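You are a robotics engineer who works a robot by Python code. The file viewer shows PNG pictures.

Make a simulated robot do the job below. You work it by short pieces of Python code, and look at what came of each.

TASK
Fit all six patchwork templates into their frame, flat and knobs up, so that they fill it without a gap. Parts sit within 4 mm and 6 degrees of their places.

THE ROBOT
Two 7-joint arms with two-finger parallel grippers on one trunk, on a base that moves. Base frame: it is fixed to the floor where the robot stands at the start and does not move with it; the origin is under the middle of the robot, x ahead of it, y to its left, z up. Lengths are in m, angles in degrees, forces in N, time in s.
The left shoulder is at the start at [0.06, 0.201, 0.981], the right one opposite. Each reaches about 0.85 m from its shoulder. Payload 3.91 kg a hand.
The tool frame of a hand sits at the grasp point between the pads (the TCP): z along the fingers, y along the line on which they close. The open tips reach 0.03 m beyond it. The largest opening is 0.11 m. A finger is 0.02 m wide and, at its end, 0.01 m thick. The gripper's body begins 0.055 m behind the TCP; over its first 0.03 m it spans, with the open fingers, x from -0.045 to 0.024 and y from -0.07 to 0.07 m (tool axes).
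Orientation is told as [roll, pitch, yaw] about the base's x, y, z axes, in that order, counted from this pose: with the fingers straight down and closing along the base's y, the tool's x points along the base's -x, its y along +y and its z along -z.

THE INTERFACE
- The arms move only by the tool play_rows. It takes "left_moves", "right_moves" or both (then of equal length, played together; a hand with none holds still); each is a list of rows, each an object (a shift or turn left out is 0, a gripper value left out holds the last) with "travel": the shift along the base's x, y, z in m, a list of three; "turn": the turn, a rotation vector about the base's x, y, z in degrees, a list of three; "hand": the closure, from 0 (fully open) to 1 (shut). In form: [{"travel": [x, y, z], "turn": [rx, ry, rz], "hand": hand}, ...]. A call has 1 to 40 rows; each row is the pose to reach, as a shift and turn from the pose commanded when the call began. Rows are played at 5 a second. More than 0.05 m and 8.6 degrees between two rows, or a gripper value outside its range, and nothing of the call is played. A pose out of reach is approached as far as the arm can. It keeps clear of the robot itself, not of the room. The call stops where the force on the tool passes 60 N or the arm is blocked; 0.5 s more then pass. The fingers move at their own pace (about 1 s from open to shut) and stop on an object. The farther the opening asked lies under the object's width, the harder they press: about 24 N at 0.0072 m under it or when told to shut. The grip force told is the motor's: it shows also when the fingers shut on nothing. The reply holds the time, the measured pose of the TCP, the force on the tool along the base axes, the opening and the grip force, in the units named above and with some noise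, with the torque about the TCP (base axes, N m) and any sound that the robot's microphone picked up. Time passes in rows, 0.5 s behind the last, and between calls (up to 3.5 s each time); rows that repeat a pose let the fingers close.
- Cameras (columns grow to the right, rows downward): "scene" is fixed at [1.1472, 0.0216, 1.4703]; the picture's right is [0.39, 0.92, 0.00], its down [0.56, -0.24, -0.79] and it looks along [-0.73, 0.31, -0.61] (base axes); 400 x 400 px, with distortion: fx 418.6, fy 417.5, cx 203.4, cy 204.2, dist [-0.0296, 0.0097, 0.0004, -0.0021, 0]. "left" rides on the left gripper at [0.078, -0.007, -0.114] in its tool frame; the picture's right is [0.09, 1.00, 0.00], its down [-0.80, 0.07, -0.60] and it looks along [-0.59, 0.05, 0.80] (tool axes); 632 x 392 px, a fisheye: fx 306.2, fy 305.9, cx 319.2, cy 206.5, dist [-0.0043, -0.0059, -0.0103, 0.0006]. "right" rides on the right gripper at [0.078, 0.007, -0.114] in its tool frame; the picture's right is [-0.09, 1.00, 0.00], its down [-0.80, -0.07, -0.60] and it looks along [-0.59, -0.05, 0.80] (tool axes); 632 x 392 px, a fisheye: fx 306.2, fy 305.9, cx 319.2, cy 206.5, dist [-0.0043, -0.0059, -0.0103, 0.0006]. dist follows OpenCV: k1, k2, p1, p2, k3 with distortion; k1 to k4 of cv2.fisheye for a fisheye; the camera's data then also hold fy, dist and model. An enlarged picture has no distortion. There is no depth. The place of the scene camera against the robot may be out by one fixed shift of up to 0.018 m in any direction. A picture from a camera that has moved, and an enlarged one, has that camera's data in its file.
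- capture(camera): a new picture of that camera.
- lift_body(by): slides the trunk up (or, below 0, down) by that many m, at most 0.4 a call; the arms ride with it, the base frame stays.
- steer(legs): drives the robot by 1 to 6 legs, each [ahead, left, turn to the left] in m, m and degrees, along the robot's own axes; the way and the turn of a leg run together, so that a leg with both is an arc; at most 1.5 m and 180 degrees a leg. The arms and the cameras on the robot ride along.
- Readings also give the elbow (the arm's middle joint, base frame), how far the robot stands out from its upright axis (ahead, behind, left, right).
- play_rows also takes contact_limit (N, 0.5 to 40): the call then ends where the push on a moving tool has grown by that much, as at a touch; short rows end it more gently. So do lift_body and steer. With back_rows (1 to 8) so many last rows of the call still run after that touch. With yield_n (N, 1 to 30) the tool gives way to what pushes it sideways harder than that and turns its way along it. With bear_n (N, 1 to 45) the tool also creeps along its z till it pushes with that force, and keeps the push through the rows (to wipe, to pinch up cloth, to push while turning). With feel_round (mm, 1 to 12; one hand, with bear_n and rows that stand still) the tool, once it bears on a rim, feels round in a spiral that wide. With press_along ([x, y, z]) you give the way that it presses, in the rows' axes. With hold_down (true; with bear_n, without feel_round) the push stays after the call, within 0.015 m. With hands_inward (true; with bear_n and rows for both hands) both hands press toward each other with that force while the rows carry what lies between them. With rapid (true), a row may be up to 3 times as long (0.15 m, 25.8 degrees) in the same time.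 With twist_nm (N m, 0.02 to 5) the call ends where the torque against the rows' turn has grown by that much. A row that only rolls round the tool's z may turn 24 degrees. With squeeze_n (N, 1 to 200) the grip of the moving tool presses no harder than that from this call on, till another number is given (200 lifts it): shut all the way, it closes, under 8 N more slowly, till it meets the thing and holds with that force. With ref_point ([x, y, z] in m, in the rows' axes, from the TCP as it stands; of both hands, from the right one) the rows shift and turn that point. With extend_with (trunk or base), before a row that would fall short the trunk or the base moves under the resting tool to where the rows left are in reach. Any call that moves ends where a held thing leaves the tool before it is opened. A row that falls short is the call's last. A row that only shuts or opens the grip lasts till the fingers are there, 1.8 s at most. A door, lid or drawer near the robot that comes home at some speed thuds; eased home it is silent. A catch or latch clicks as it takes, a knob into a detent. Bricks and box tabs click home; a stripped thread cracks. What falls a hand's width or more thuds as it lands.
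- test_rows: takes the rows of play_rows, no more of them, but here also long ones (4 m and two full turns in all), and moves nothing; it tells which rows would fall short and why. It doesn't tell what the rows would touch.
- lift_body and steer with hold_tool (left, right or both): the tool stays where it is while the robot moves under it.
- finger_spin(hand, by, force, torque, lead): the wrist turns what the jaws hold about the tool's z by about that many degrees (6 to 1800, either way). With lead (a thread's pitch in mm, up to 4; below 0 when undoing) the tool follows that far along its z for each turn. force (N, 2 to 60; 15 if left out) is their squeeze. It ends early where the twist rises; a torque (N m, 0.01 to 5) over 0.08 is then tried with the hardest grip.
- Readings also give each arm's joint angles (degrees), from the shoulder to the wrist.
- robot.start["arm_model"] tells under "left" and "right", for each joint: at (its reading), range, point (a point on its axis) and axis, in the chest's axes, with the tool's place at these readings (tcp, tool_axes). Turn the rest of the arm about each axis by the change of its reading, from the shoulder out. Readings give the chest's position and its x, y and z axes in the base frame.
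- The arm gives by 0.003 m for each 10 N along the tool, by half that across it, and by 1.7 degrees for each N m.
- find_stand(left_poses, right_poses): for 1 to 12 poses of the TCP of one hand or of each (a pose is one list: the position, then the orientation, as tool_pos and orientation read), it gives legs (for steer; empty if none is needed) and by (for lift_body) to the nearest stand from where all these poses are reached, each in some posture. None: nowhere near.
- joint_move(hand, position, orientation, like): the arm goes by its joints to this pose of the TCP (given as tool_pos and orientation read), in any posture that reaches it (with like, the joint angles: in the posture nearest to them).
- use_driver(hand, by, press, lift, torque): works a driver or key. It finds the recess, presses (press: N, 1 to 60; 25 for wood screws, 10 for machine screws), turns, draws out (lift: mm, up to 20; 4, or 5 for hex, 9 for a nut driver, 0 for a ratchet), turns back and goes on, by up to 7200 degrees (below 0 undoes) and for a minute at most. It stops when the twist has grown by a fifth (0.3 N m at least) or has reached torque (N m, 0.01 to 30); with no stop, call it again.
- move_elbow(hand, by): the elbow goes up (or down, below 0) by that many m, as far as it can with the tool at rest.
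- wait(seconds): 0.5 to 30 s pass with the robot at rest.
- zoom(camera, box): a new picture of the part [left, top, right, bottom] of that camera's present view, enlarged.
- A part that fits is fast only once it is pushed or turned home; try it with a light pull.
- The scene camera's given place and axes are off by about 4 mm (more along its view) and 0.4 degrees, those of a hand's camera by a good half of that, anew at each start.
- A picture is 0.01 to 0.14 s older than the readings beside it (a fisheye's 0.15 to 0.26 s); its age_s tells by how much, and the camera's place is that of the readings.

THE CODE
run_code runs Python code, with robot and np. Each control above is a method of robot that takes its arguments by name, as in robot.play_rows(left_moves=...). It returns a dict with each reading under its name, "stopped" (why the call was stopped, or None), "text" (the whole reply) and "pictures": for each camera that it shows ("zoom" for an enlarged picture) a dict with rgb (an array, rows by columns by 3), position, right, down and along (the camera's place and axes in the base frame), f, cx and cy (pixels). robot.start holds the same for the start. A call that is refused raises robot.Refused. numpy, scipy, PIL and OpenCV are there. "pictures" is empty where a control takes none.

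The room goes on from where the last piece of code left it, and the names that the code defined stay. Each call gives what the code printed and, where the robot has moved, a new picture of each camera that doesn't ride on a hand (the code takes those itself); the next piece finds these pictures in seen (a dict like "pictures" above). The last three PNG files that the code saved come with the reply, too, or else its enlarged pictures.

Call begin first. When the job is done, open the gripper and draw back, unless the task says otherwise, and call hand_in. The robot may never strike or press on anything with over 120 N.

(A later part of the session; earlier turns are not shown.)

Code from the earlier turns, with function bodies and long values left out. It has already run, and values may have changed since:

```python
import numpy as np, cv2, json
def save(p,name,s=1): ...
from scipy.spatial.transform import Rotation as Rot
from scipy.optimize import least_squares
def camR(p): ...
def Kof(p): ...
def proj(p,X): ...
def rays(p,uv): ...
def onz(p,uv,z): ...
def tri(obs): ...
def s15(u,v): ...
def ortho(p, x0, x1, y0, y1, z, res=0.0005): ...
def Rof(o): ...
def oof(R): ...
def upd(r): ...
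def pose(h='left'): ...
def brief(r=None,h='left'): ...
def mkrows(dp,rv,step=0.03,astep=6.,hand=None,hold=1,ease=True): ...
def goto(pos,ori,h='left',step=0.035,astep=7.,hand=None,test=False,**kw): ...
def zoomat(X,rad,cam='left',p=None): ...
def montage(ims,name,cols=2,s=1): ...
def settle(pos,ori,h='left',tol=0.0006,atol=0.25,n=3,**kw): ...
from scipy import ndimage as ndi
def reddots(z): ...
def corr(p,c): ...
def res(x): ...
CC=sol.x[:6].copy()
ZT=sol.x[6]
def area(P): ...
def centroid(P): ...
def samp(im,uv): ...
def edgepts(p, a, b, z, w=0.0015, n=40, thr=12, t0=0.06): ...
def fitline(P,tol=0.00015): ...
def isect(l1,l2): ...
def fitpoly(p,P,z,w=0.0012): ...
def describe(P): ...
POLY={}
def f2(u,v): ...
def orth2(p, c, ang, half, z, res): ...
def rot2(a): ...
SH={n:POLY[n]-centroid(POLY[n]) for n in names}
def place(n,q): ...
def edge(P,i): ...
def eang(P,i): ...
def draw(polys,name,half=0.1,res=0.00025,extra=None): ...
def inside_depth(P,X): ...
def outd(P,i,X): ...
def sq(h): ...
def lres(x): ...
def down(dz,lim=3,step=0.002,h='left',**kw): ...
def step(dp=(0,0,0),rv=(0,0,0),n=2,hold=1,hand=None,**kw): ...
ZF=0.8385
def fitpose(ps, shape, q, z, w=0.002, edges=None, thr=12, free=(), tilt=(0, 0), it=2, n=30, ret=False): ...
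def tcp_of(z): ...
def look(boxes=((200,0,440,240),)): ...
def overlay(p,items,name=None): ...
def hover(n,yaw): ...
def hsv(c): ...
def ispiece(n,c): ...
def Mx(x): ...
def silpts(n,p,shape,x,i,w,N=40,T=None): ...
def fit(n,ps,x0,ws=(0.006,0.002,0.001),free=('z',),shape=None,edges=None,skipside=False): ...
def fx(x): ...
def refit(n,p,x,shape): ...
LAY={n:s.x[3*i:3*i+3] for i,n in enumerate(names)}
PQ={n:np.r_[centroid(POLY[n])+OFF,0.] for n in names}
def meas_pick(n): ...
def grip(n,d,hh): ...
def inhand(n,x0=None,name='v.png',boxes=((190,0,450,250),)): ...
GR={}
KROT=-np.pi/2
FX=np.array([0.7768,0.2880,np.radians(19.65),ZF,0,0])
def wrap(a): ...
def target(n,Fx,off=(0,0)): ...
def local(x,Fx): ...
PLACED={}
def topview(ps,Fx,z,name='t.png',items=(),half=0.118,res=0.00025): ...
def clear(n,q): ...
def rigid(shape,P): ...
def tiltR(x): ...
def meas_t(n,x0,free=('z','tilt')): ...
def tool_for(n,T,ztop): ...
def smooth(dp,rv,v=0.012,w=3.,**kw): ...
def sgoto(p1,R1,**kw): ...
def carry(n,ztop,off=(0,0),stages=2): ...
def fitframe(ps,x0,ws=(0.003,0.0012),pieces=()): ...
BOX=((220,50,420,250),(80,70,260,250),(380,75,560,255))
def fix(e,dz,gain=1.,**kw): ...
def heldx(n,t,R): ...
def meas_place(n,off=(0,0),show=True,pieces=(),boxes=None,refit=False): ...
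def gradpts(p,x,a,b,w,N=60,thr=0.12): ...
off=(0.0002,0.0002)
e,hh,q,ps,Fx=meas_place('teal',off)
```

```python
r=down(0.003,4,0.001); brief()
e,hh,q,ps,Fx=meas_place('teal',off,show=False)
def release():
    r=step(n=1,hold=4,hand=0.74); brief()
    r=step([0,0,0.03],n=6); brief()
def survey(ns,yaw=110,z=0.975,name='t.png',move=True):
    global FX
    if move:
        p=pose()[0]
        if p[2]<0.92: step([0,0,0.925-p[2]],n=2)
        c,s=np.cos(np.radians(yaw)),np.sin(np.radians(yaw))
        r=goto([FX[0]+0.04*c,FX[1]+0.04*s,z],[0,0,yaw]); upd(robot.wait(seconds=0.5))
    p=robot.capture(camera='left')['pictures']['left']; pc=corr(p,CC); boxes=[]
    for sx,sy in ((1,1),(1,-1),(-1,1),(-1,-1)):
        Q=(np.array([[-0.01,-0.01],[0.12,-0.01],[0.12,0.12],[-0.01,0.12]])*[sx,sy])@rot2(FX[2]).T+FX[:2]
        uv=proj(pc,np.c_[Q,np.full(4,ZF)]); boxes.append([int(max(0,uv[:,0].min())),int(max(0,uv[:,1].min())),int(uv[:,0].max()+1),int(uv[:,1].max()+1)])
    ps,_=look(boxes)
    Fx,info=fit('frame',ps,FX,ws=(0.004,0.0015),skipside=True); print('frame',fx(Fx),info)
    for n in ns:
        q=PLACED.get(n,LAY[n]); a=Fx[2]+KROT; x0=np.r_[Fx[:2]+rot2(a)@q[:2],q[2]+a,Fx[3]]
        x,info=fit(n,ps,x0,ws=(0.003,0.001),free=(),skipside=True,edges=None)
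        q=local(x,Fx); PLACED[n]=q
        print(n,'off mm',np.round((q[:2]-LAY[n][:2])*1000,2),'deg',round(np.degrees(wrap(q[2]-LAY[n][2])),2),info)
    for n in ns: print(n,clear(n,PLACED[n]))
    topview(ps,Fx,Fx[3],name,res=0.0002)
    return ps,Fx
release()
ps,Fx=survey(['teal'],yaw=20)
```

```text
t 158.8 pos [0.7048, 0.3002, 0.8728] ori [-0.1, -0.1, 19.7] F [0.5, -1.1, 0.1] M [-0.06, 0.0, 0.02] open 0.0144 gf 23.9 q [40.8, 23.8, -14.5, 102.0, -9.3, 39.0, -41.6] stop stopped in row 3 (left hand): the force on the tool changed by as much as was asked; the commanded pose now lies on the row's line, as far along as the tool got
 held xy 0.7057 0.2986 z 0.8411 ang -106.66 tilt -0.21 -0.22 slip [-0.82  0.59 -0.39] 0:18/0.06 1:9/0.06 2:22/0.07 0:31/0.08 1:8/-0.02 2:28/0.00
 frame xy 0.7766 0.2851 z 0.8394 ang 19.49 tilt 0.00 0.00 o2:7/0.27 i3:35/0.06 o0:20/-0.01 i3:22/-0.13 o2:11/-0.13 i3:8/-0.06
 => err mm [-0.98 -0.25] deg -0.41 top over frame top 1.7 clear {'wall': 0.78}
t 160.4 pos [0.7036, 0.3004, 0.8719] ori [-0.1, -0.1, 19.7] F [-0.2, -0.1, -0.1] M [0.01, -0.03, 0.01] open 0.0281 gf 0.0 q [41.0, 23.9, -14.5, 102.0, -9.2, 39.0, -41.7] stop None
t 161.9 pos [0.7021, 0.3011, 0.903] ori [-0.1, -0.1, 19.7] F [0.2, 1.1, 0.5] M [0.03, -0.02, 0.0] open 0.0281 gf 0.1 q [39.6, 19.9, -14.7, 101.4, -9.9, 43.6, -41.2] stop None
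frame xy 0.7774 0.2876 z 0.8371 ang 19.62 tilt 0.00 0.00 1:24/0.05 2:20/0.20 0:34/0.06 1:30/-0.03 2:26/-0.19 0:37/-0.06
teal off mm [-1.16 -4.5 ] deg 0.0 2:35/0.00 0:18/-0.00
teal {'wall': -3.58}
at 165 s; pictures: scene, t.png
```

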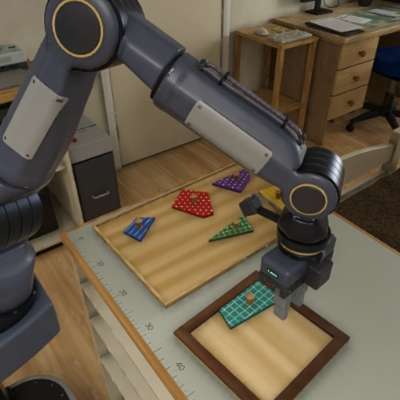

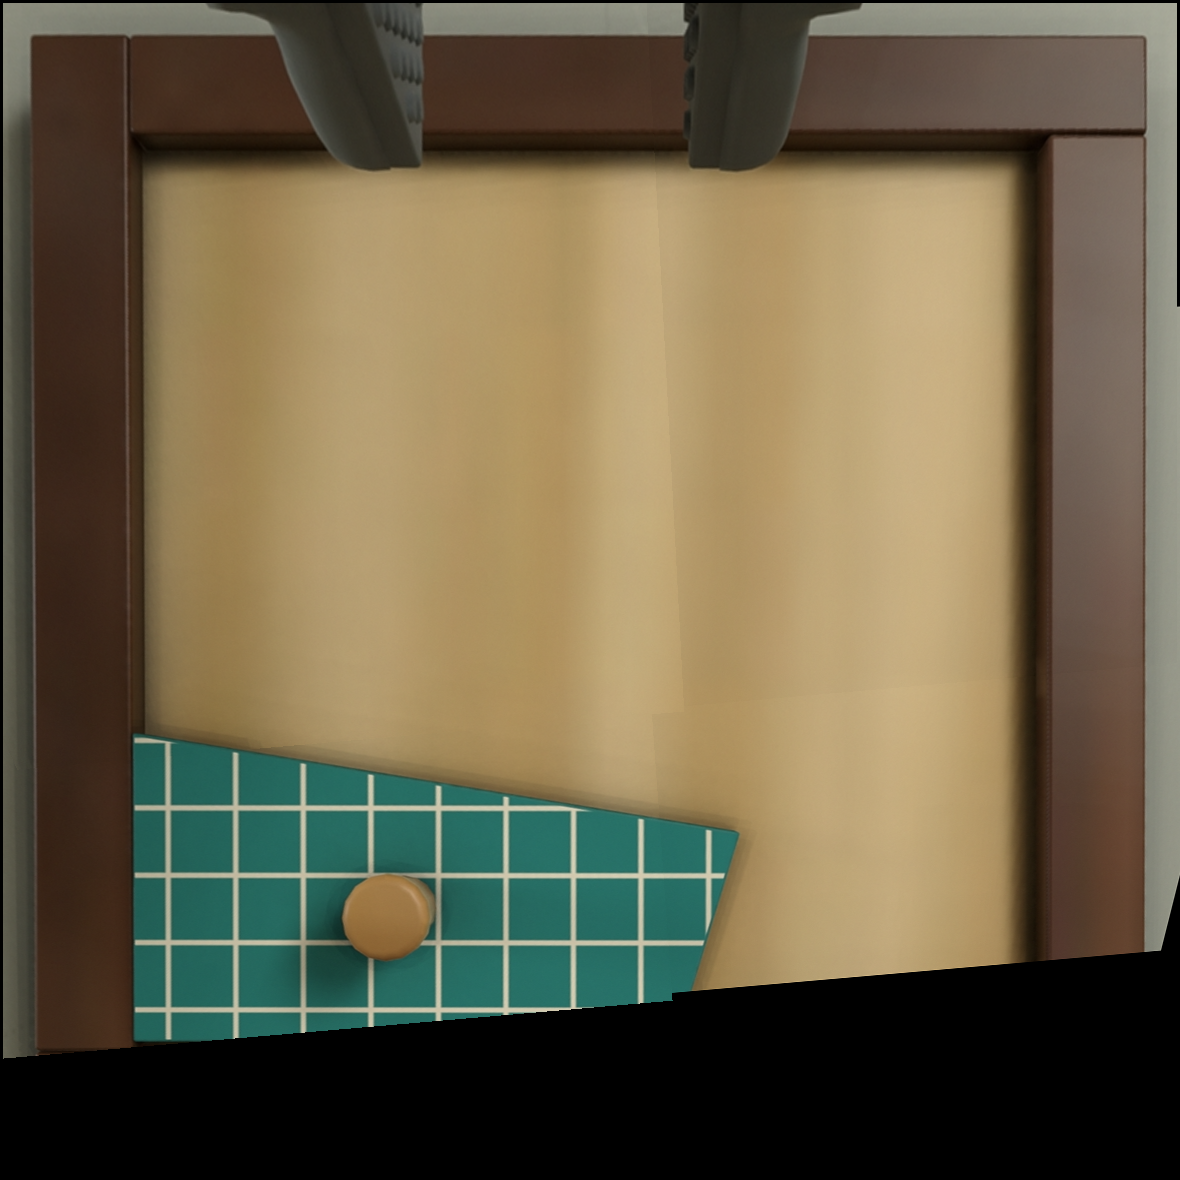

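```python
def survey(ns,yaw=110,z=1.01,name='t.png',move=True,fw=0.0,dz=0.0005):
    global FX
    if move:
        p=pose()[0]
        if p[2]<0.92: step([0,0,0.925-p[2]],n=2)
        c,s=np.cos(np.radians(yaw)),np.sin(np.radians(yaw))
        r=goto([FX[0]+fw*c,FX[1]+fw*s,z],[0,0,yaw]); upd(robot.wait(seconds=0.5))
    p=robot.capture(camera='left')['pictures']['left']; pc=corr(p,CC); boxes=[]
    for sx,sy in ((1,1),(1,-1),(-1,1),(-1,-1)):
        Q=(np.array([[-0.01,-0.01],[0.12,-0.01],[0.12,0.12],[-0.01,0.12]])*[sx,sy])@rot2(FX[2]).T+FX[:2]
        uv=proj(pc,np.c_[Q,np.full(4,ZF)]); boxes.append([int(max(0,uv[:,0].min())),int(max(0,uv[:,1].min())),int(uv[:,0].max()+1),int(uv[:,1].max()+1)])
    ps,_=look(boxes)
    Fx,info=fit('frame',ps,FX,ws=(0.004,0.0015),skipside=True,free=('z','tilt')); print('frame',fx(Fx),info)
    # cameras into the frame's own (layout) axes, frame top at z=0
    Rm=Mx(Fx)@Rot.from_rotvec([0,0,KROT]).as_matrix(); pls=[]
    for p in ps:
        w=dict(p); w['position']=Rm.T@(p['position']-Fx[[0,1,3]]); w['right'],w['down'],w['along']=camR(p)@Rm; pls.append(w)
    for n in ns:
        q=LAY[n]
        x,info=fit(n,pls,np.r_[q,dz],ws=(0.003,0.001),free=(),skipside=True)
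        PLACED[n]=q=x[:3]
        print(n,'off mm',np.round((q[:2]-LAY[n][:2])*1000,2),'deg',round(np.degrees(wrap(q[2]-LAY[n][2])),2),info)
    for n in ns: print(n,clear(n,PLACED[n]))
    topview(pls,np.array([0,0,-KROT]),0,name,res=0.0002)
    return pls,Fx
pls,Fx=survey(['teal'],yaw=110)
x,info=fit('teal',pls,np.r_[PLACED['teal'],0],ws=(0.001,),free=('z',)); print(fx(x),info)
```

```text
frame xy 0.7757 0.2888 z 0.8379 ang 19.70 tilt 0.30 0.22 1:34/0.02 2:23/0.01 1:38/0.01 2:16/-0.17 3:40/0.02 0:23/-0.05 3:36/-0.00
teal off mm [-1.07  0.69] deg -0.14 2:16/0.01 3:37/-0.00 3:15/0.01
teal {'wall': -0.3}
xy -0.0362 -0.0621 z 0.0029 ang -36.78 tilt 0.00 0.00 0b:39/0.02 1b:40/-0.04 2:15/0.12 3:36/-0.10 0b:40/0.04 1b:21/-0.12 3:15/-0.12
at 169 s; pictures: scene, t.png
```

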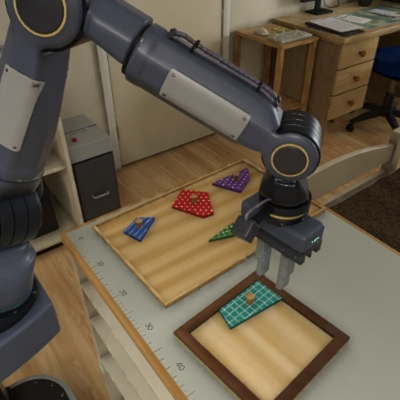

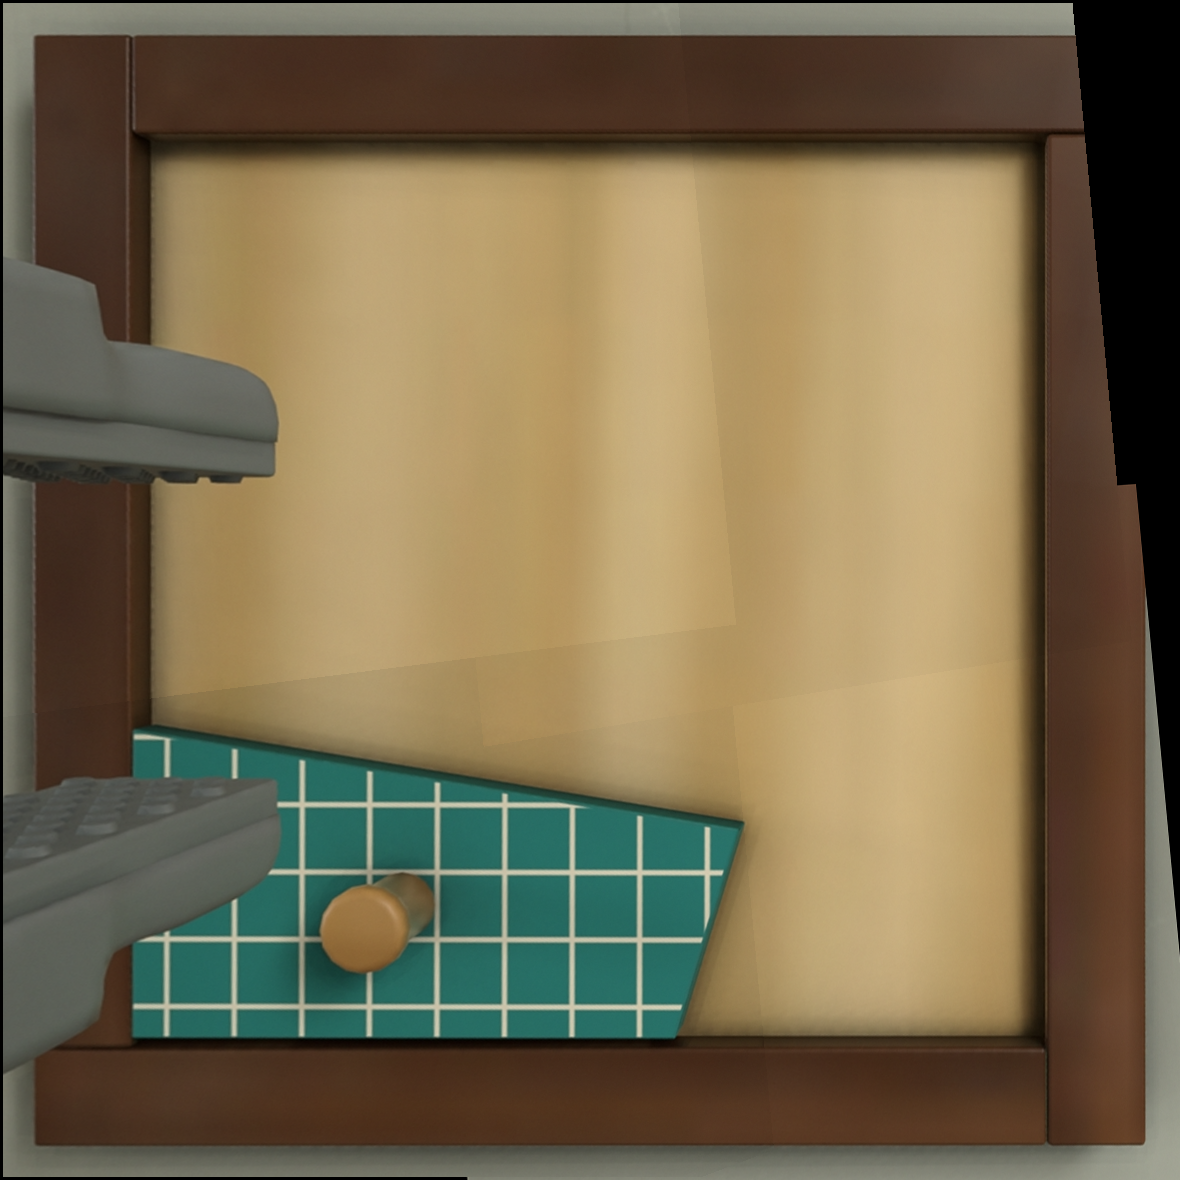

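```python
DZ=0.002
x,info=fit('teal',pls,np.r_[PLACED['teal'],DZ],ws=(0.001,),free=('z','tilt')); print(fx(x),info)
x,info=fit('teal',pls,np.r_[PLACED['teal'],DZ],ws=(0.001,),free=(),skipside=True); PLACED['teal']=x[:3]; print((x[:2]-LAY['teal'][:2])*1000,clear('teal',x[:3]))
FX[:2]=[0.7765,0.2875]; FX[3]=0.8383
def hover(n,yaw):
    p=pose()[0]
    if p[2]<0.92: step([0,0,0.925-p[2]],n=2)
    r=goto(np.r_[PQ[n][:2],0.93],[0,0,yaw],hand=0.68)
    if r['stopped']: print(r['text'])
    r=goto(np.r_[PQ[n][:2],0.90],[0,0,yaw],step=0.012); brief()
    return meas_pick(n)
d,hh,ps,x=hover('yellow',95)
zs,_=zoomat([0.705,0.30,0.835],0.08,'scene'); save(zs,'s.png',2)
```

```text
xy -0.0363 -0.0623 z 0.0023 ang -36.96 tilt 0.41 0.70 0b:39/0.00 1b:40/0.02 2:16/0.01 3:36/-0.01 0b:38/0.01 1b:21/-0.06 3:13/-0.00
[-0.1928  1.2167] {'wall': 0.57}
t 173.4 pos [0.4348, 0.5248, 0.8988] ori [0.1, -0.1, 94.9] F [0.0, 0.3, -0.3] M [0.0, -0.01, -0.01] open 0.0352 gf 0.0 q [78.8, 49.5, -24.4, 36.7, 19.6, 75.9, -12.6] stop None
yellow xy 0.4348 0.5290 z 0.8389 ang 0.04 tilt 0.00 0.00 0:32/0.01 2:23/-0.00 3b:40/-0.00 | knob-tcp mm [1.23 4.06] in tool [-3.94 -1.58] tcp above top 62.1
at 173 s; pictures: scene, v.png, s.png
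```

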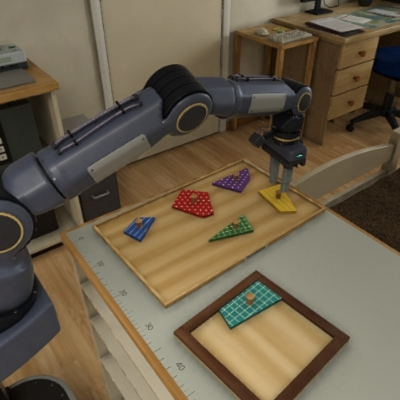

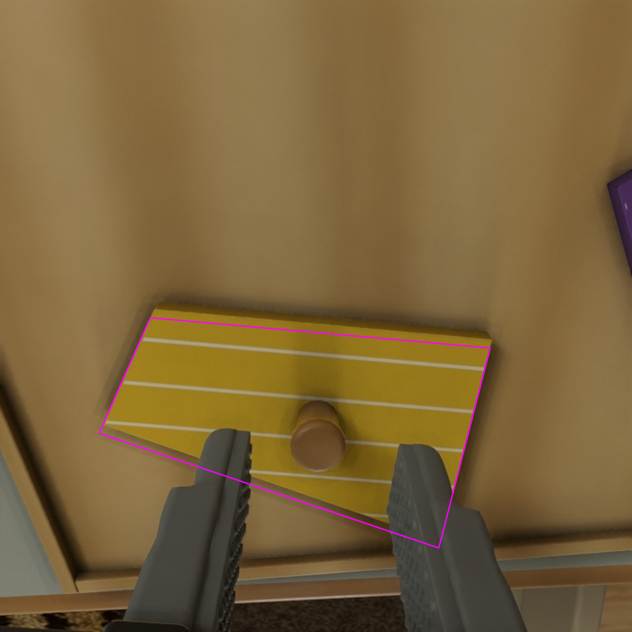

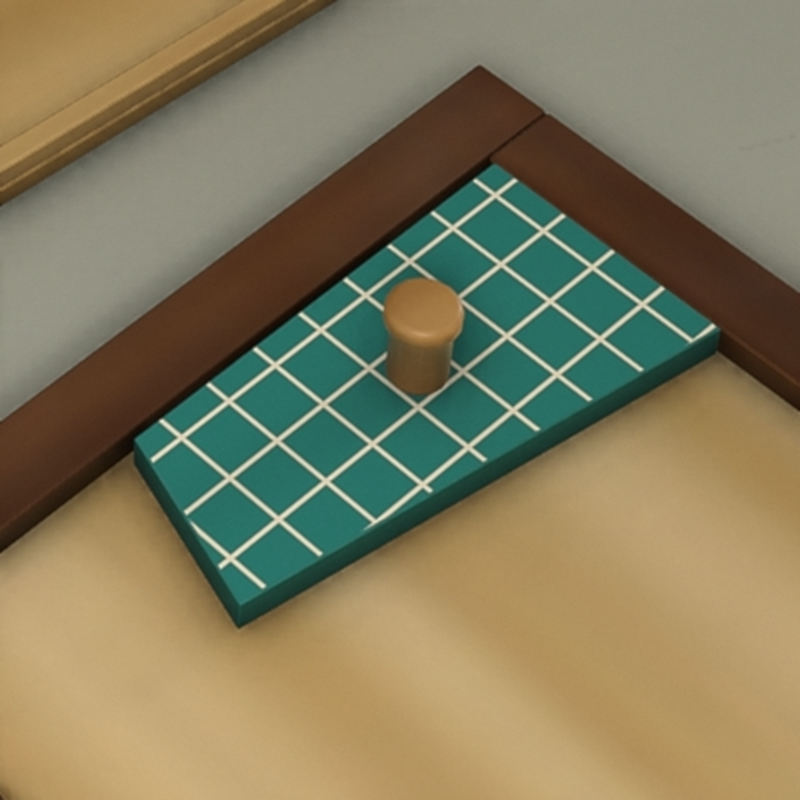

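```python
def meas_pick(n,skip=True):
    ps,(t,R)=look(((200,30,440,250),))
    x,info=fit(n,ps,np.r_[PQ[n],ZT],skipside=skip)
    PQ[n]=x[:3].copy()
    tip=t+R[:,2]*0.018
    d=x[:2]-tip[:2]
    print(n,fx(x),info,'| knob-tcp mm',np.round(d*1000,2),'in tool',np.round(R.T@np.r_[d,0]*1000,2)[:2],'tcp above top',round((t[2]-x[3])*1000,1))
    overlay(ps[0],[(SH[n],x)],'v.png')
    return d,t[2]-x[3],ps,x
PQ['yellow'][:2]-=[0,0.003]
d,hh,ps,x=meas_pick('yellow')
```

```text
yellow xy 0.4343 0.5274 z 0.8366 ang -0.14 tilt 0.00 0.00 0:36/0.01 1:26/0.01 2:24/0.01 | knob-tcp mm [0.67 2.47] in tool [-2.4  -0.88] tcp above top 64.4
at 173 s; pictures: v.png
```

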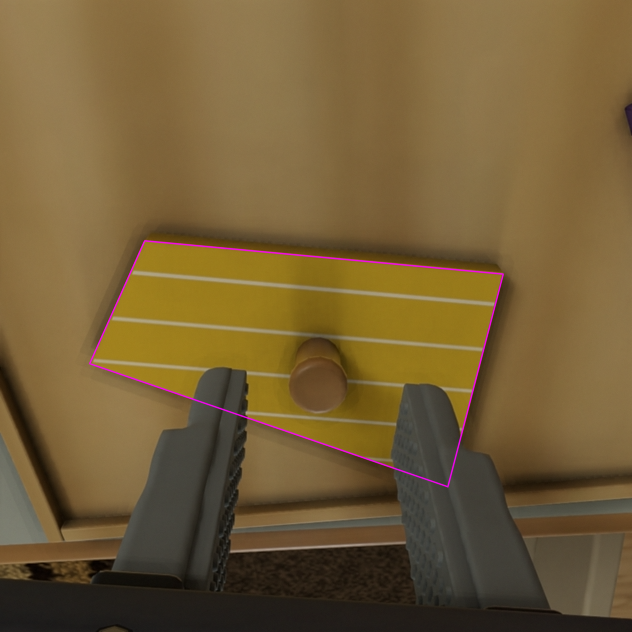

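```python
def inhand(n,x0=None,name='v.png',free=()):
    ps,(t,R)=look(((200,30,440,250),))
    x1=heldx(n,t,R) if x0 is None else x0
    x,info=fit(n,ps,x1,ws=(0.003,0.0015,0.001),free=free,skipside=True)
    rel=R.T@(x[[0,1,3]]-t)
    if x0 is not None: GR[n]=(rel,R.T@Mx(x))
    print('held',n,fx(x),info,'rel',np.round(rel*1000,2),'dang',round(np.degrees(x[2]-x1[2]),2))
    overlay(ps[0],[(SH[n],x)],name)
    return x,ps,(t,R)
def grip(n,d,hh):
    by=pose()[1][:2,1]*0.0007
    r=step(np.r_[d+by,-(hh-0.044)],n=6,contact_limit=5)
    if r['stopped']: brief(); return False
    d,hh,ps,x=meas_pick(n)
    if np.linalg.norm(d)>0.005: return False
    r=step(np.r_[d+by,-(hh-0.033)],n=5,contact_limit=4); brief()
    d,hh,ps,x=meas_pick(n)
    if np.linalg.norm(d+by)>0.0012 or abs(hh-0.033)>0.0015:
        step(np.r_[d+by,-(hh-0.033)],contact_limit=4); d,hh,ps,x=meas_pick(n)
    r=step(n=1,hold=6,hand=1.0); brief()
    if not 0.012<r['left_opening']<0.017: return False
    inhand(n,x,'v0.png',free=('z',))
    return True
if grip('yellow',d,hh):
    r=smooth([0,0,0.04],[0,0,0],v=0.008); brief(); inhand('yellow')
```

```text
yellow xy 0.4350 0.5283 z 0.8364 ang -0.20 tilt 0.00 0.00 0:36/0.00 1:25/0.02 2:23/0.02 | knob-tcp mm [-0.03  0.62] in tool [-0.62 -0.02] tcp above top 43.5
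t 176.5 pos [0.4347, 0.5271, 0.8713] ori [0.1, -0.1, 94.9] F [0.4, 0.2, -0.3] M [0.01, -0.02, 0.0] open 0.0352 gf 0.1 q [79.2, 52.5, -23.9, 36.1, 19.9, 73.4, -12.5] stop None
yellow xy 0.4342 0.5274 z 0.8359 ang -0.15 tilt 0.00 0.00 0:36/-0.00 1:22/0.02 2:21/0.01 | knob-tcp mm [ 0.29 -0.41] in tool [ 0.43 -0.26] tcp above top 34.1
t 178.7 pos [0.4345, 0.5272, 0.8714] ori [0.0, -0.2, 95.4] F [-0.8, -1.0, 0.2] M [-0.03, 0.01, 0.05] open 0.0142 gf 23.7 q [79.2, 52.6, -24.0, 35.9, 19.9, 73.5, -11.9] stop None
held yellow xy 0.4361 0.5271 z 0.8381 ang -0.08 tilt 0.00 0.00 0:36/0.00 1:19/-0.03 2:35/0.01 rel [ 0.26 -0.46 32.76] dang 0.07
t 180.6 pos [0.4343, 0.5287, 0.9097] ori [0.0, -0.2, 95.4] F [0.0, 0.5, -0.2] M [0.0, 0.0, 0.02] open 0.0142 gf 24.1 q [79.3, 49.7, -24.2, 34.1, 19.4, 78.1, -11.6] stop None
held yellow xy 0.4347 0.5270 z 0.8775 ang 0.02 tilt -0.07 -0.03 0:36/-0.04 1:17/-0.08 2:36/-0.05 rel [ 0.35 -0.46 32.76] dang 0.1
at 181 s; pictures: scene, v0.png, v.png
```

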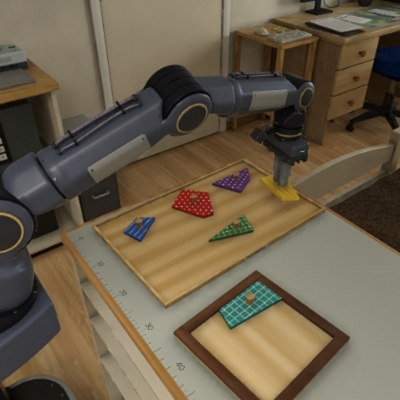

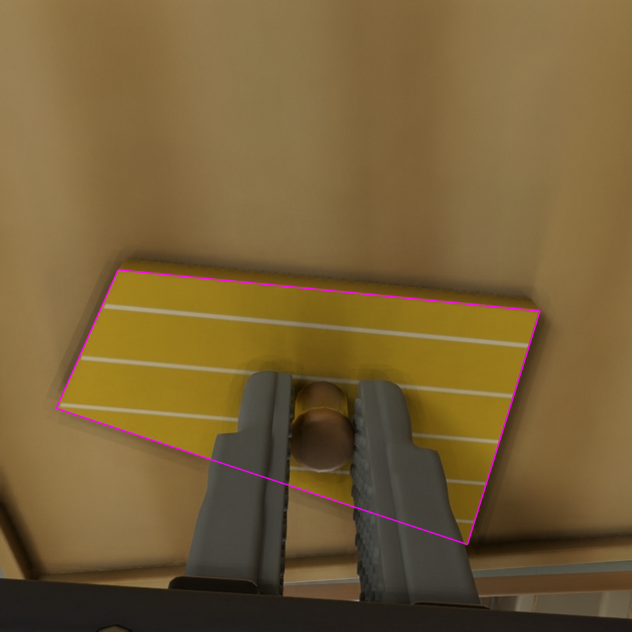

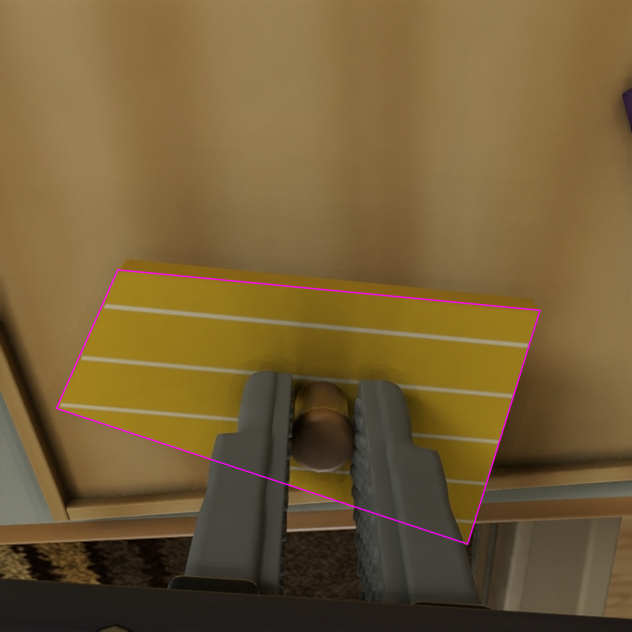

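```python
def fitframe(ps,x0,ws=(0.003,0.0012),pieces=()):
    x=x0.copy(); O=sq(0.111); I=sq(0.091)[::-1]
    for w in ws:
        data=[]
        for p in ps:
            c=(Mx(x).T@(np.asarray(p['position'])-x[[0,1,3]]))[:2]
            for nm,sh in (('o',O),('i',I)):
                for i in range(4):
                    if outd(sh,i,[c])[0]>0.002: continue
                    uv=silpts('frame',p,O,x,i,w,60,T=0.)[0] if nm=='o' else gradpts(p,x,*edge(I,i),w)
                    if len(uv)>=4: data.append((p,sh,i,rays(p,uv),nm,0.))
            for m in pieces:
                P=place(m,PLACED[m])@rot2(KROT).T; xm=x.copy(); xm[3]+=DZ
                for i in range(len(P)):
                    if outd(P,i,[c])[0]>0: continue
                    uv=silpts(m,p,P,xm,i,w,30)[0]
                    if len(uv)>=4: data.append((p,P,i,rays(p,uv),m[:2],DZ))
        def rs(v):
            y=x.copy(); y[:4]=v; Rm=Mx(y); out=[]
            for p,sh,i,d,nm,zz in data:
                c=Rm.T@(np.asarray(p['position'])-y[[0,1,3]]); dl=d@Rm; X=c+dl*((zz-c[2])/dl[:,2])[:,None]
                out.append(outd(sh,i,X[:,:2])*1000)
            out.append((v-x0[:4])*np.array([100,100,100,150]))
            return np.concatenate(out)
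        s=least_squares(rs,x[:4],loss='soft_l1',f_scale=0.2,x_scale=0.001)
        s=least_squares(rs,s.x,loss='cauchy',f_scale=0.25,x_scale=0.001); x[:4]=s.x
    info=[]; k=0
    for p,sh,i,d,nm,zz in data:
        e=s.fun[k:k+len(d)]; k+=len(d); info.append('%s%d:%d/%.2f'%(nm,i,(np.abs(e-np.median(e))<0.2).sum(),np.median(e)))
    return x,' '.join(info)
BOX=((220,0,420,130),(220,80,420,250),(80,40,260,250),(380,45,560,255))
off=(-0.0005,0.0015)
if carry('yellow',0.878,off,stages=3):
    r=smooth([0,0,-0.022],[0,0,0],v=0.006); brief()
    e,hh,q,ps,Fx=meas_place('yellow',off,pieces=['teal'])
```

```text
tool target [0.758  0.2163 0.9108] [  0.1286  -0.2182 110.3025]
t 184.7 pos [0.5427, 0.4227, 0.9109] ori [0.0, -0.2, 100.2] F [-0.5, -0.3, -0.3] M [0.0, -0.02, -0.01] open 0.0142 gf 24.0 q [57.2, 29.4, -28.4, 77.9, 12.3, 55.8, 0.8] stop None
held yellow xy 0.5432 0.4232 z 0.8759 ang 4.71 tilt 0.08 -0.17 0:22/-0.11 1:17/-0.09 2:29/-0.11 rel [ 0.38 -0.45 32.76] dang 0.02
t 188.8 pos [0.6504, 0.3226, 0.9098] ori [0.2, 0.0, 105.2] F [0.6, 0.4, 0.1] M [0.01, -0.02, 0.01] open 0.0142 gf 23.8 q [33.6, 19.9, -32.5, 100.4, 2.2, 44.6, 26.8] stop None
held yellow xy 0.6510 0.3213 z 0.8761 ang 9.72 tilt -0.15 -0.09 0:31/-0.05 1:20/-0.06 2:34/-0.04 rel [ 0.34 -0.53 32.76] dang 0.05
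t 192.9 pos [0.7566, 0.2147, 0.9117] ori [0.1, -0.3, 110.5] F [0.1, 0.3, -1.0] M [0.01, 0.01, 0.01] open 0.0142 gf 24.3 q [7.1, 18.4, -35.3, 112.5, -8.1, 39.3, 62.2] stop None
t 194.4 pos [0.7586, 0.2141, 0.8896] ori [0.1, -0.3, 110.5] F [-0.4, 0.2, -0.3] M [0.0, -0.02, -0.04] open 0.0142 gf 23.6 q [9.5, 21.8, -34.1, 113.0, -6.1, 35.4, 60.6] stop None
 held xy 0.7585 0.2155 z 0.8558 ang 15.04 tilt 0.18 0.05 slip [-0.04 -0.14  0.02] 0:35/-0.03 2:12/-0.05 0:21/-0.03 1:14/-0.03 2:36/-0.00 0:36/-0.01 1:11/-0.10 2:34/-0.02
 frame xy 0.7780 0.2882 z 0.8380 ang 19.44 tilt 0.00 0.00 o3:5/-0.22 i2:18/-0.09 o3:18/0.12 i2:21/-0.12 o1:39/-0.00 i2:12/0.17 o3:19/-0.07 i2:6/0.24
 => err mm [1.15 1.52] deg -0.42 top over frame top 17.8 clear {'wall': -0.1, 'teal': 3.18}
at 194 s; pictures: scene, v.png, t.png
```

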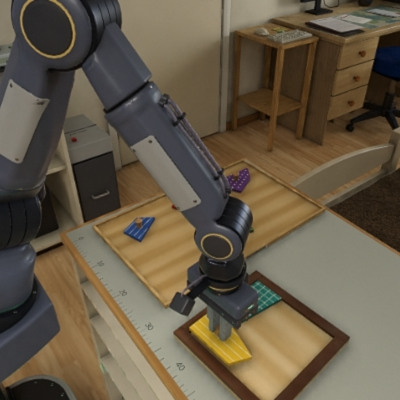

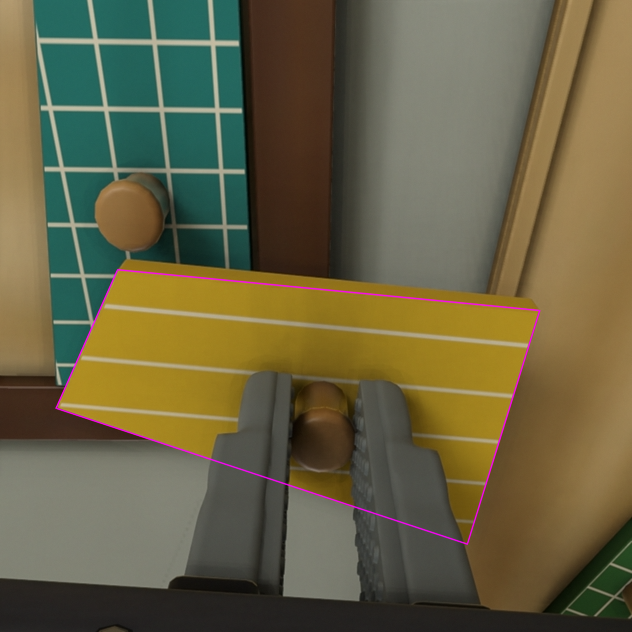

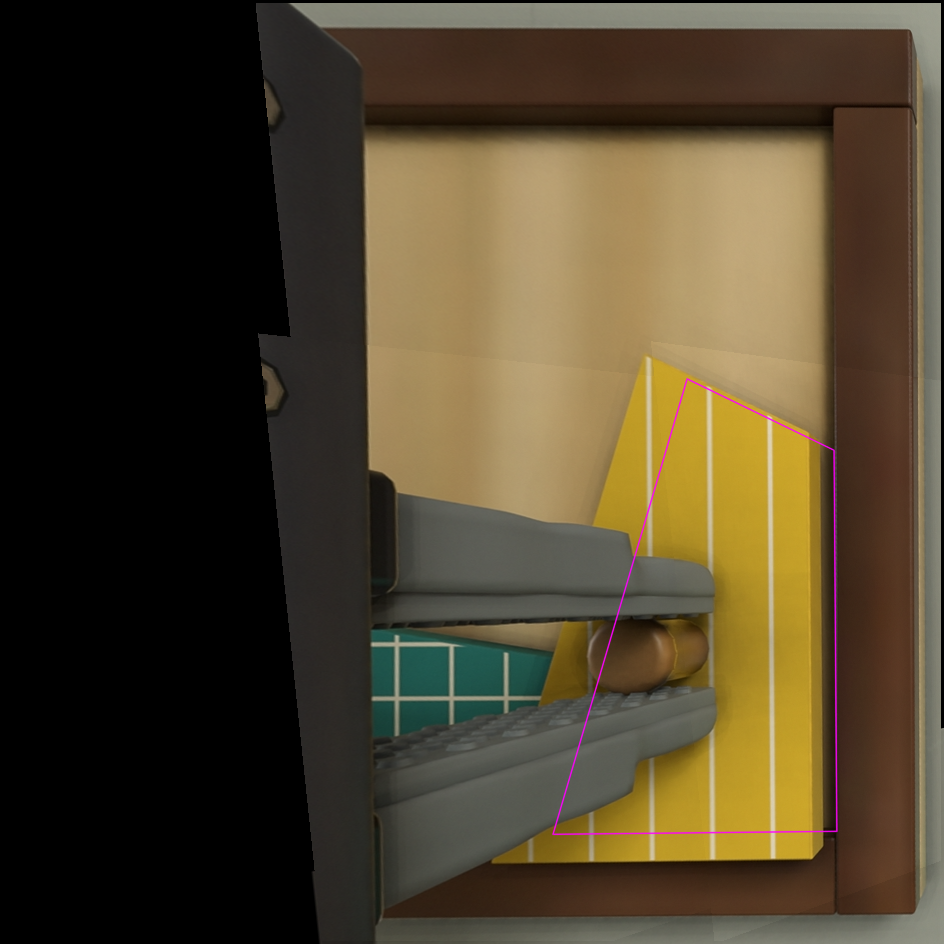

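```python
def align(n,off,hgt,pieces=(),tol=0.0006,atol=0.35,tries=4,first=None):
    e,hh,q,ps,Fx=first or meas_place(n,off,pieces=pieces)
    for i in range(tries):
        if np.linalg.norm(e[:2])>0.006: print('large error'); return None
        if np.linalg.norm(e[:2])<tol and abs(np.degrees(e[2]))<atol and abs(hh-hgt)<0.0015: break
        r=fix(e,-(hh-hgt) if abs(hh-hgt)>0.001 else 0.,gain=0.9,contact_limit=3)
        e,hh,q,ps,Fx=meas_place(n,off,pieces=pieces)
        if r['stopped']: break
    return e,hh,q,ps,Fx
res_=align('yellow',off,0.012,['teal'],first=(e,hh,q,ps,Fx))
e,hh,q,ps,Fx=res_
if min(clear('yellow',q).values())>0.8:
    r=down(hh-0.005,3,0.0015); brief()
    e,hh,q,ps,Fx=meas_place('yellow',(0,0),pieces=['teal'])
```

```text
t 195.4 pos [0.7601, 0.2137, 0.8844] ori [0.3, -0.3, 110.0] F [-0.8, -0.4, -0.5] M [0.03, 0.02, 0.04] open 0.0142 gf 23.6 q [10.3, 22.8, -33.6, 112.9, -5.6, 34.5, 59.7] stop None
 held xy 0.7610 0.2148 z 0.8502 ang 14.62 tilt 0.20 0.17 slip [-0.05 -0.13  0.01] 0:35/-0.04 2:12/-0.05 0:21/-0.02 1:15/-0.03 2:36/-0.00 0:36/-0.01 1:11/-0.08 2:33/-0.02
 frame xy 0.7791 0.2862 z 0.8384 ang 19.53 tilt 0.00 0.00 i2:24/-0.05 o3:16/0.09 i2:17/-0.03 o1:23/-0.01 i2:14/0.10 o3:23/-0.10 i2:2/-0.01
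 => err mm [-0.1   0.24] deg 0.09 top over frame top 11.8 clear {'wall': 0.98, 'teal': 1.83}
t 196.7 pos [0.7585, 0.2161, 0.8753] ori [0.3, -0.3, 110.0] F [-0.4, -0.1, -0.1] M [0.0, 0.04, 0.03] open 0.0142 gf 23.9 q [11.5, 23.9, -33.1, 112.9, -4.9, 33.4, 58.8] stop None
 held xy 0.7575 0.2155 z 0.8433 ang 14.63 tilt 0.17 0.10 slip [-0.05 -0.14  0.02] 0:35/-0.03 2:12/-0.05 0:21/-0.02 1:14/-0.02 2:36/-0.00 0:36/-0.00 1:11/-0.11 2:33/-0.02
 frame xy 0.7765 0.2871 z 0.8380 ang 19.69 tilt 0.00 0.00 i2:34/0.01 o3:14/0.11 i2:32/0.00 o1:21/0.00 i2:14/-0.02 o3:28/-0.06 i2:4/0.58
 => err mm [-0.27 -0.62] deg 0.23 top over frame top 5.3 clear {'wall': 1.1, 'teal': 1.87}
at 197 s; pictures: scene, t.png
```

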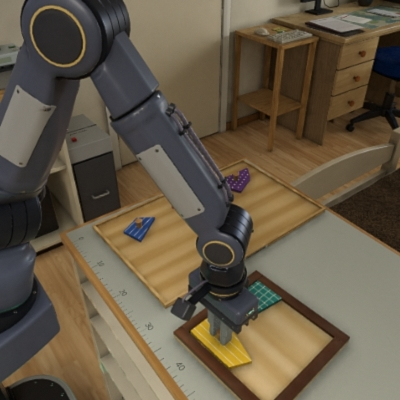

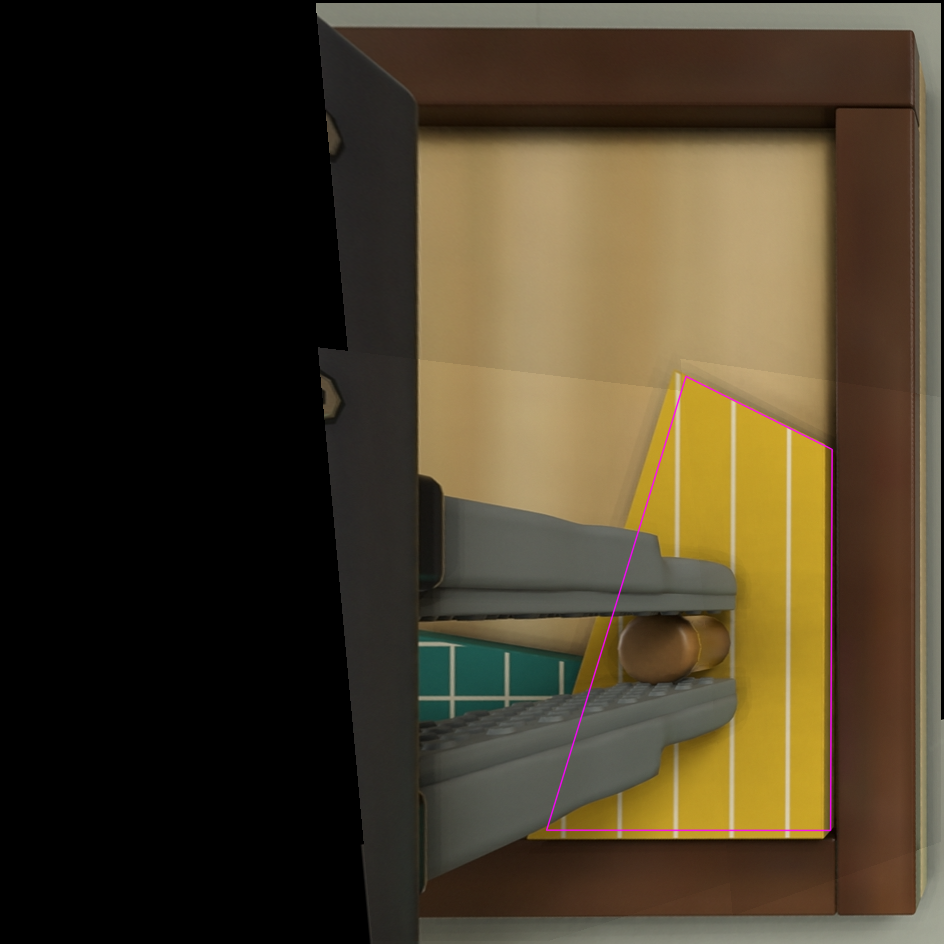

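```python
def seat(n,e,pieces=(),off=(0,0)):
    r=step(np.r_[e[:2]*0.7,-0.0015],[0,0,np.degrees(e[2])*0.7],n=2,contact_limit=3)
    r=down(0.006,3,0.001); brief()
    e,hh,q,ps,Fx=meas_place(n,off,pieces=pieces)
    return e,hh,q,ps,Fx
e,hh,q,ps,Fx=seat('yellow',e,['teal'])
if hh<0.003 and np.linalg.norm(e[:2])<0.0015:
    release(); pls,Fx=survey(['teal','yellow'],yaw=110,z=1.02,fw=-0.005,dz=DZ)
```

```text
t 198.8 pos [0.7587, 0.2153, 0.8751] ori [0.3, -0.3, 110.0] F [-0.1, -0.3, -0.2] M [-0.02, -0.02, 0.0] open 0.0142 gf 23.7 q [11.5, 24.2, -33.1, 113.1, -4.8, 32.9, 58.9] stop stopped in row 4 (left hand): the force on the tool changed by as much as was asked; the commanded pose now lies on the row's line, as far along as the tool got
 held xy 0.7577 0.2163 z 0.8426 ang 14.50 tilt 0.25 0.10 slip [-0.02 -0.22 -0.04] 0:36/-0.04 2:12/-0.05 0:21/-0.02 1:16/-0.05 2:37/-0.01 0:36/-0.03 1:11/-0.10 2:34/-0.03
 frame xy 0.7766 0.2880 z 0.8409 ang 19.59 tilt 0.00 0.00 i2:36/0.03 o3:12/0.12 i2:35/0.01 o1:16/-0.00 i2:15/-0.22 o3:29/-0.07 i2:7/-0.04
 => err mm [-0.59 -0.53] deg 0.27 top over frame top 1.7 clear {'wall': 0.89, 'teal': 1.95}
t 200.3 pos [0.7589, 0.2156, 0.8739] ori [0.4, -0.3, 110.0] F [-1.3, 0.2, 0.0] M [0.0, 0.0, 0.05] open 0.0294 gf 0.0 q [11.6, 24.3, -33.0, 113.0, -4.7, 32.9, 58.8] stop None
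t 202.0 pos [0.7586, 0.2156, 0.9039] ori [0.3, -0.3, 110.0] F [-1.0, -0.1, -0.8] M [0.02, 0.0, 0.05] open 0.0294 gf 0.1 q [7.9, 19.8, -35.0, 112.4, -7.3, 38.2, 61.1] stop None
frame xy 0.7769 0.2885 z 0.8372 ang 19.65 tilt 0.34 0.21 1:34/0.05 2:24/-0.03 1:39/-0.00 2:15/-0.10 3:41/0.03 0:36/-0.05 3:35/0.00
teal off mm [-0.3  1.3] deg -0.01 2:14/-0.01 3:36/-0.00 3:12/0.01
yellow off mm [-0.77  0.7 ] deg -0.31 1:15/0.11 3:8/0.12 1:12/0.09 2:8/0.01 1:34/0.13 2:35/0.05 3:40/0.18
teal {'wall': 0.43, 'yellow': 1.58}
yellow {'wall': 1.32, 'teal': 1.58}
at 205 s; pictures: scene, t.png
```

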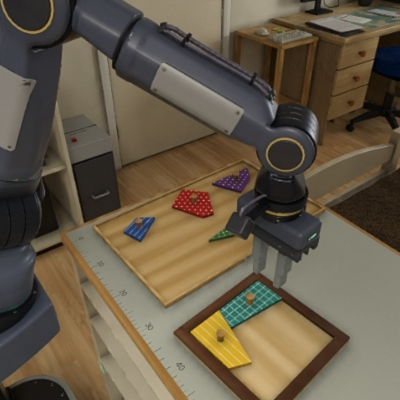

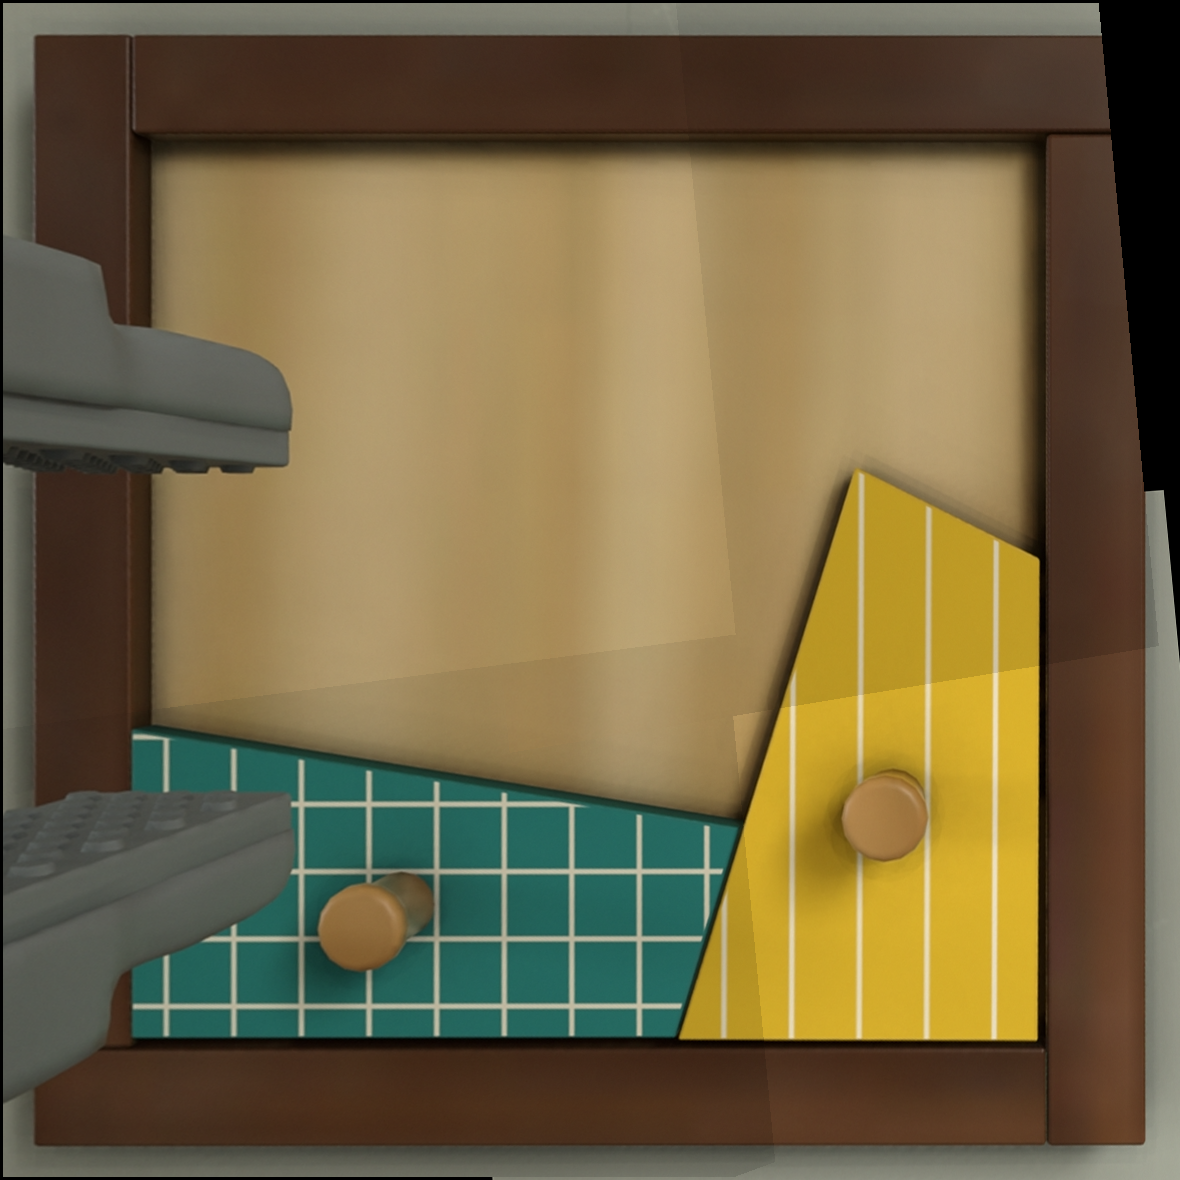

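```python
PQ['purple'][:2]=centroid(POLY['purple'])+[0.0012,-0.0005]
d,hh,ps,x=hover('purple',131)
```

```text
t 210.8 pos [0.3231, 0.4653, 0.8978] ori [-0.1, -0.3, 131.0] F [0.1, -1.0, -0.6] M [0.01, 0.0, -0.01] open 0.0353 gf 0.1 q [84.5, 46.0, -36.6, 48.9, 33.1, 72.4, 4.4] stop None
purple xy 0.3217 0.4641 z 0.8360 ang 0.15 tilt 0.00 0.00 0:25/0.01 1:23/0.00 2:32/-0.01 | knob-tcp mm [-1.38 -0.65] in tool [-0.41  1.47] tcp above top 62.4
at 211 s; pictures: scene, v.png
```

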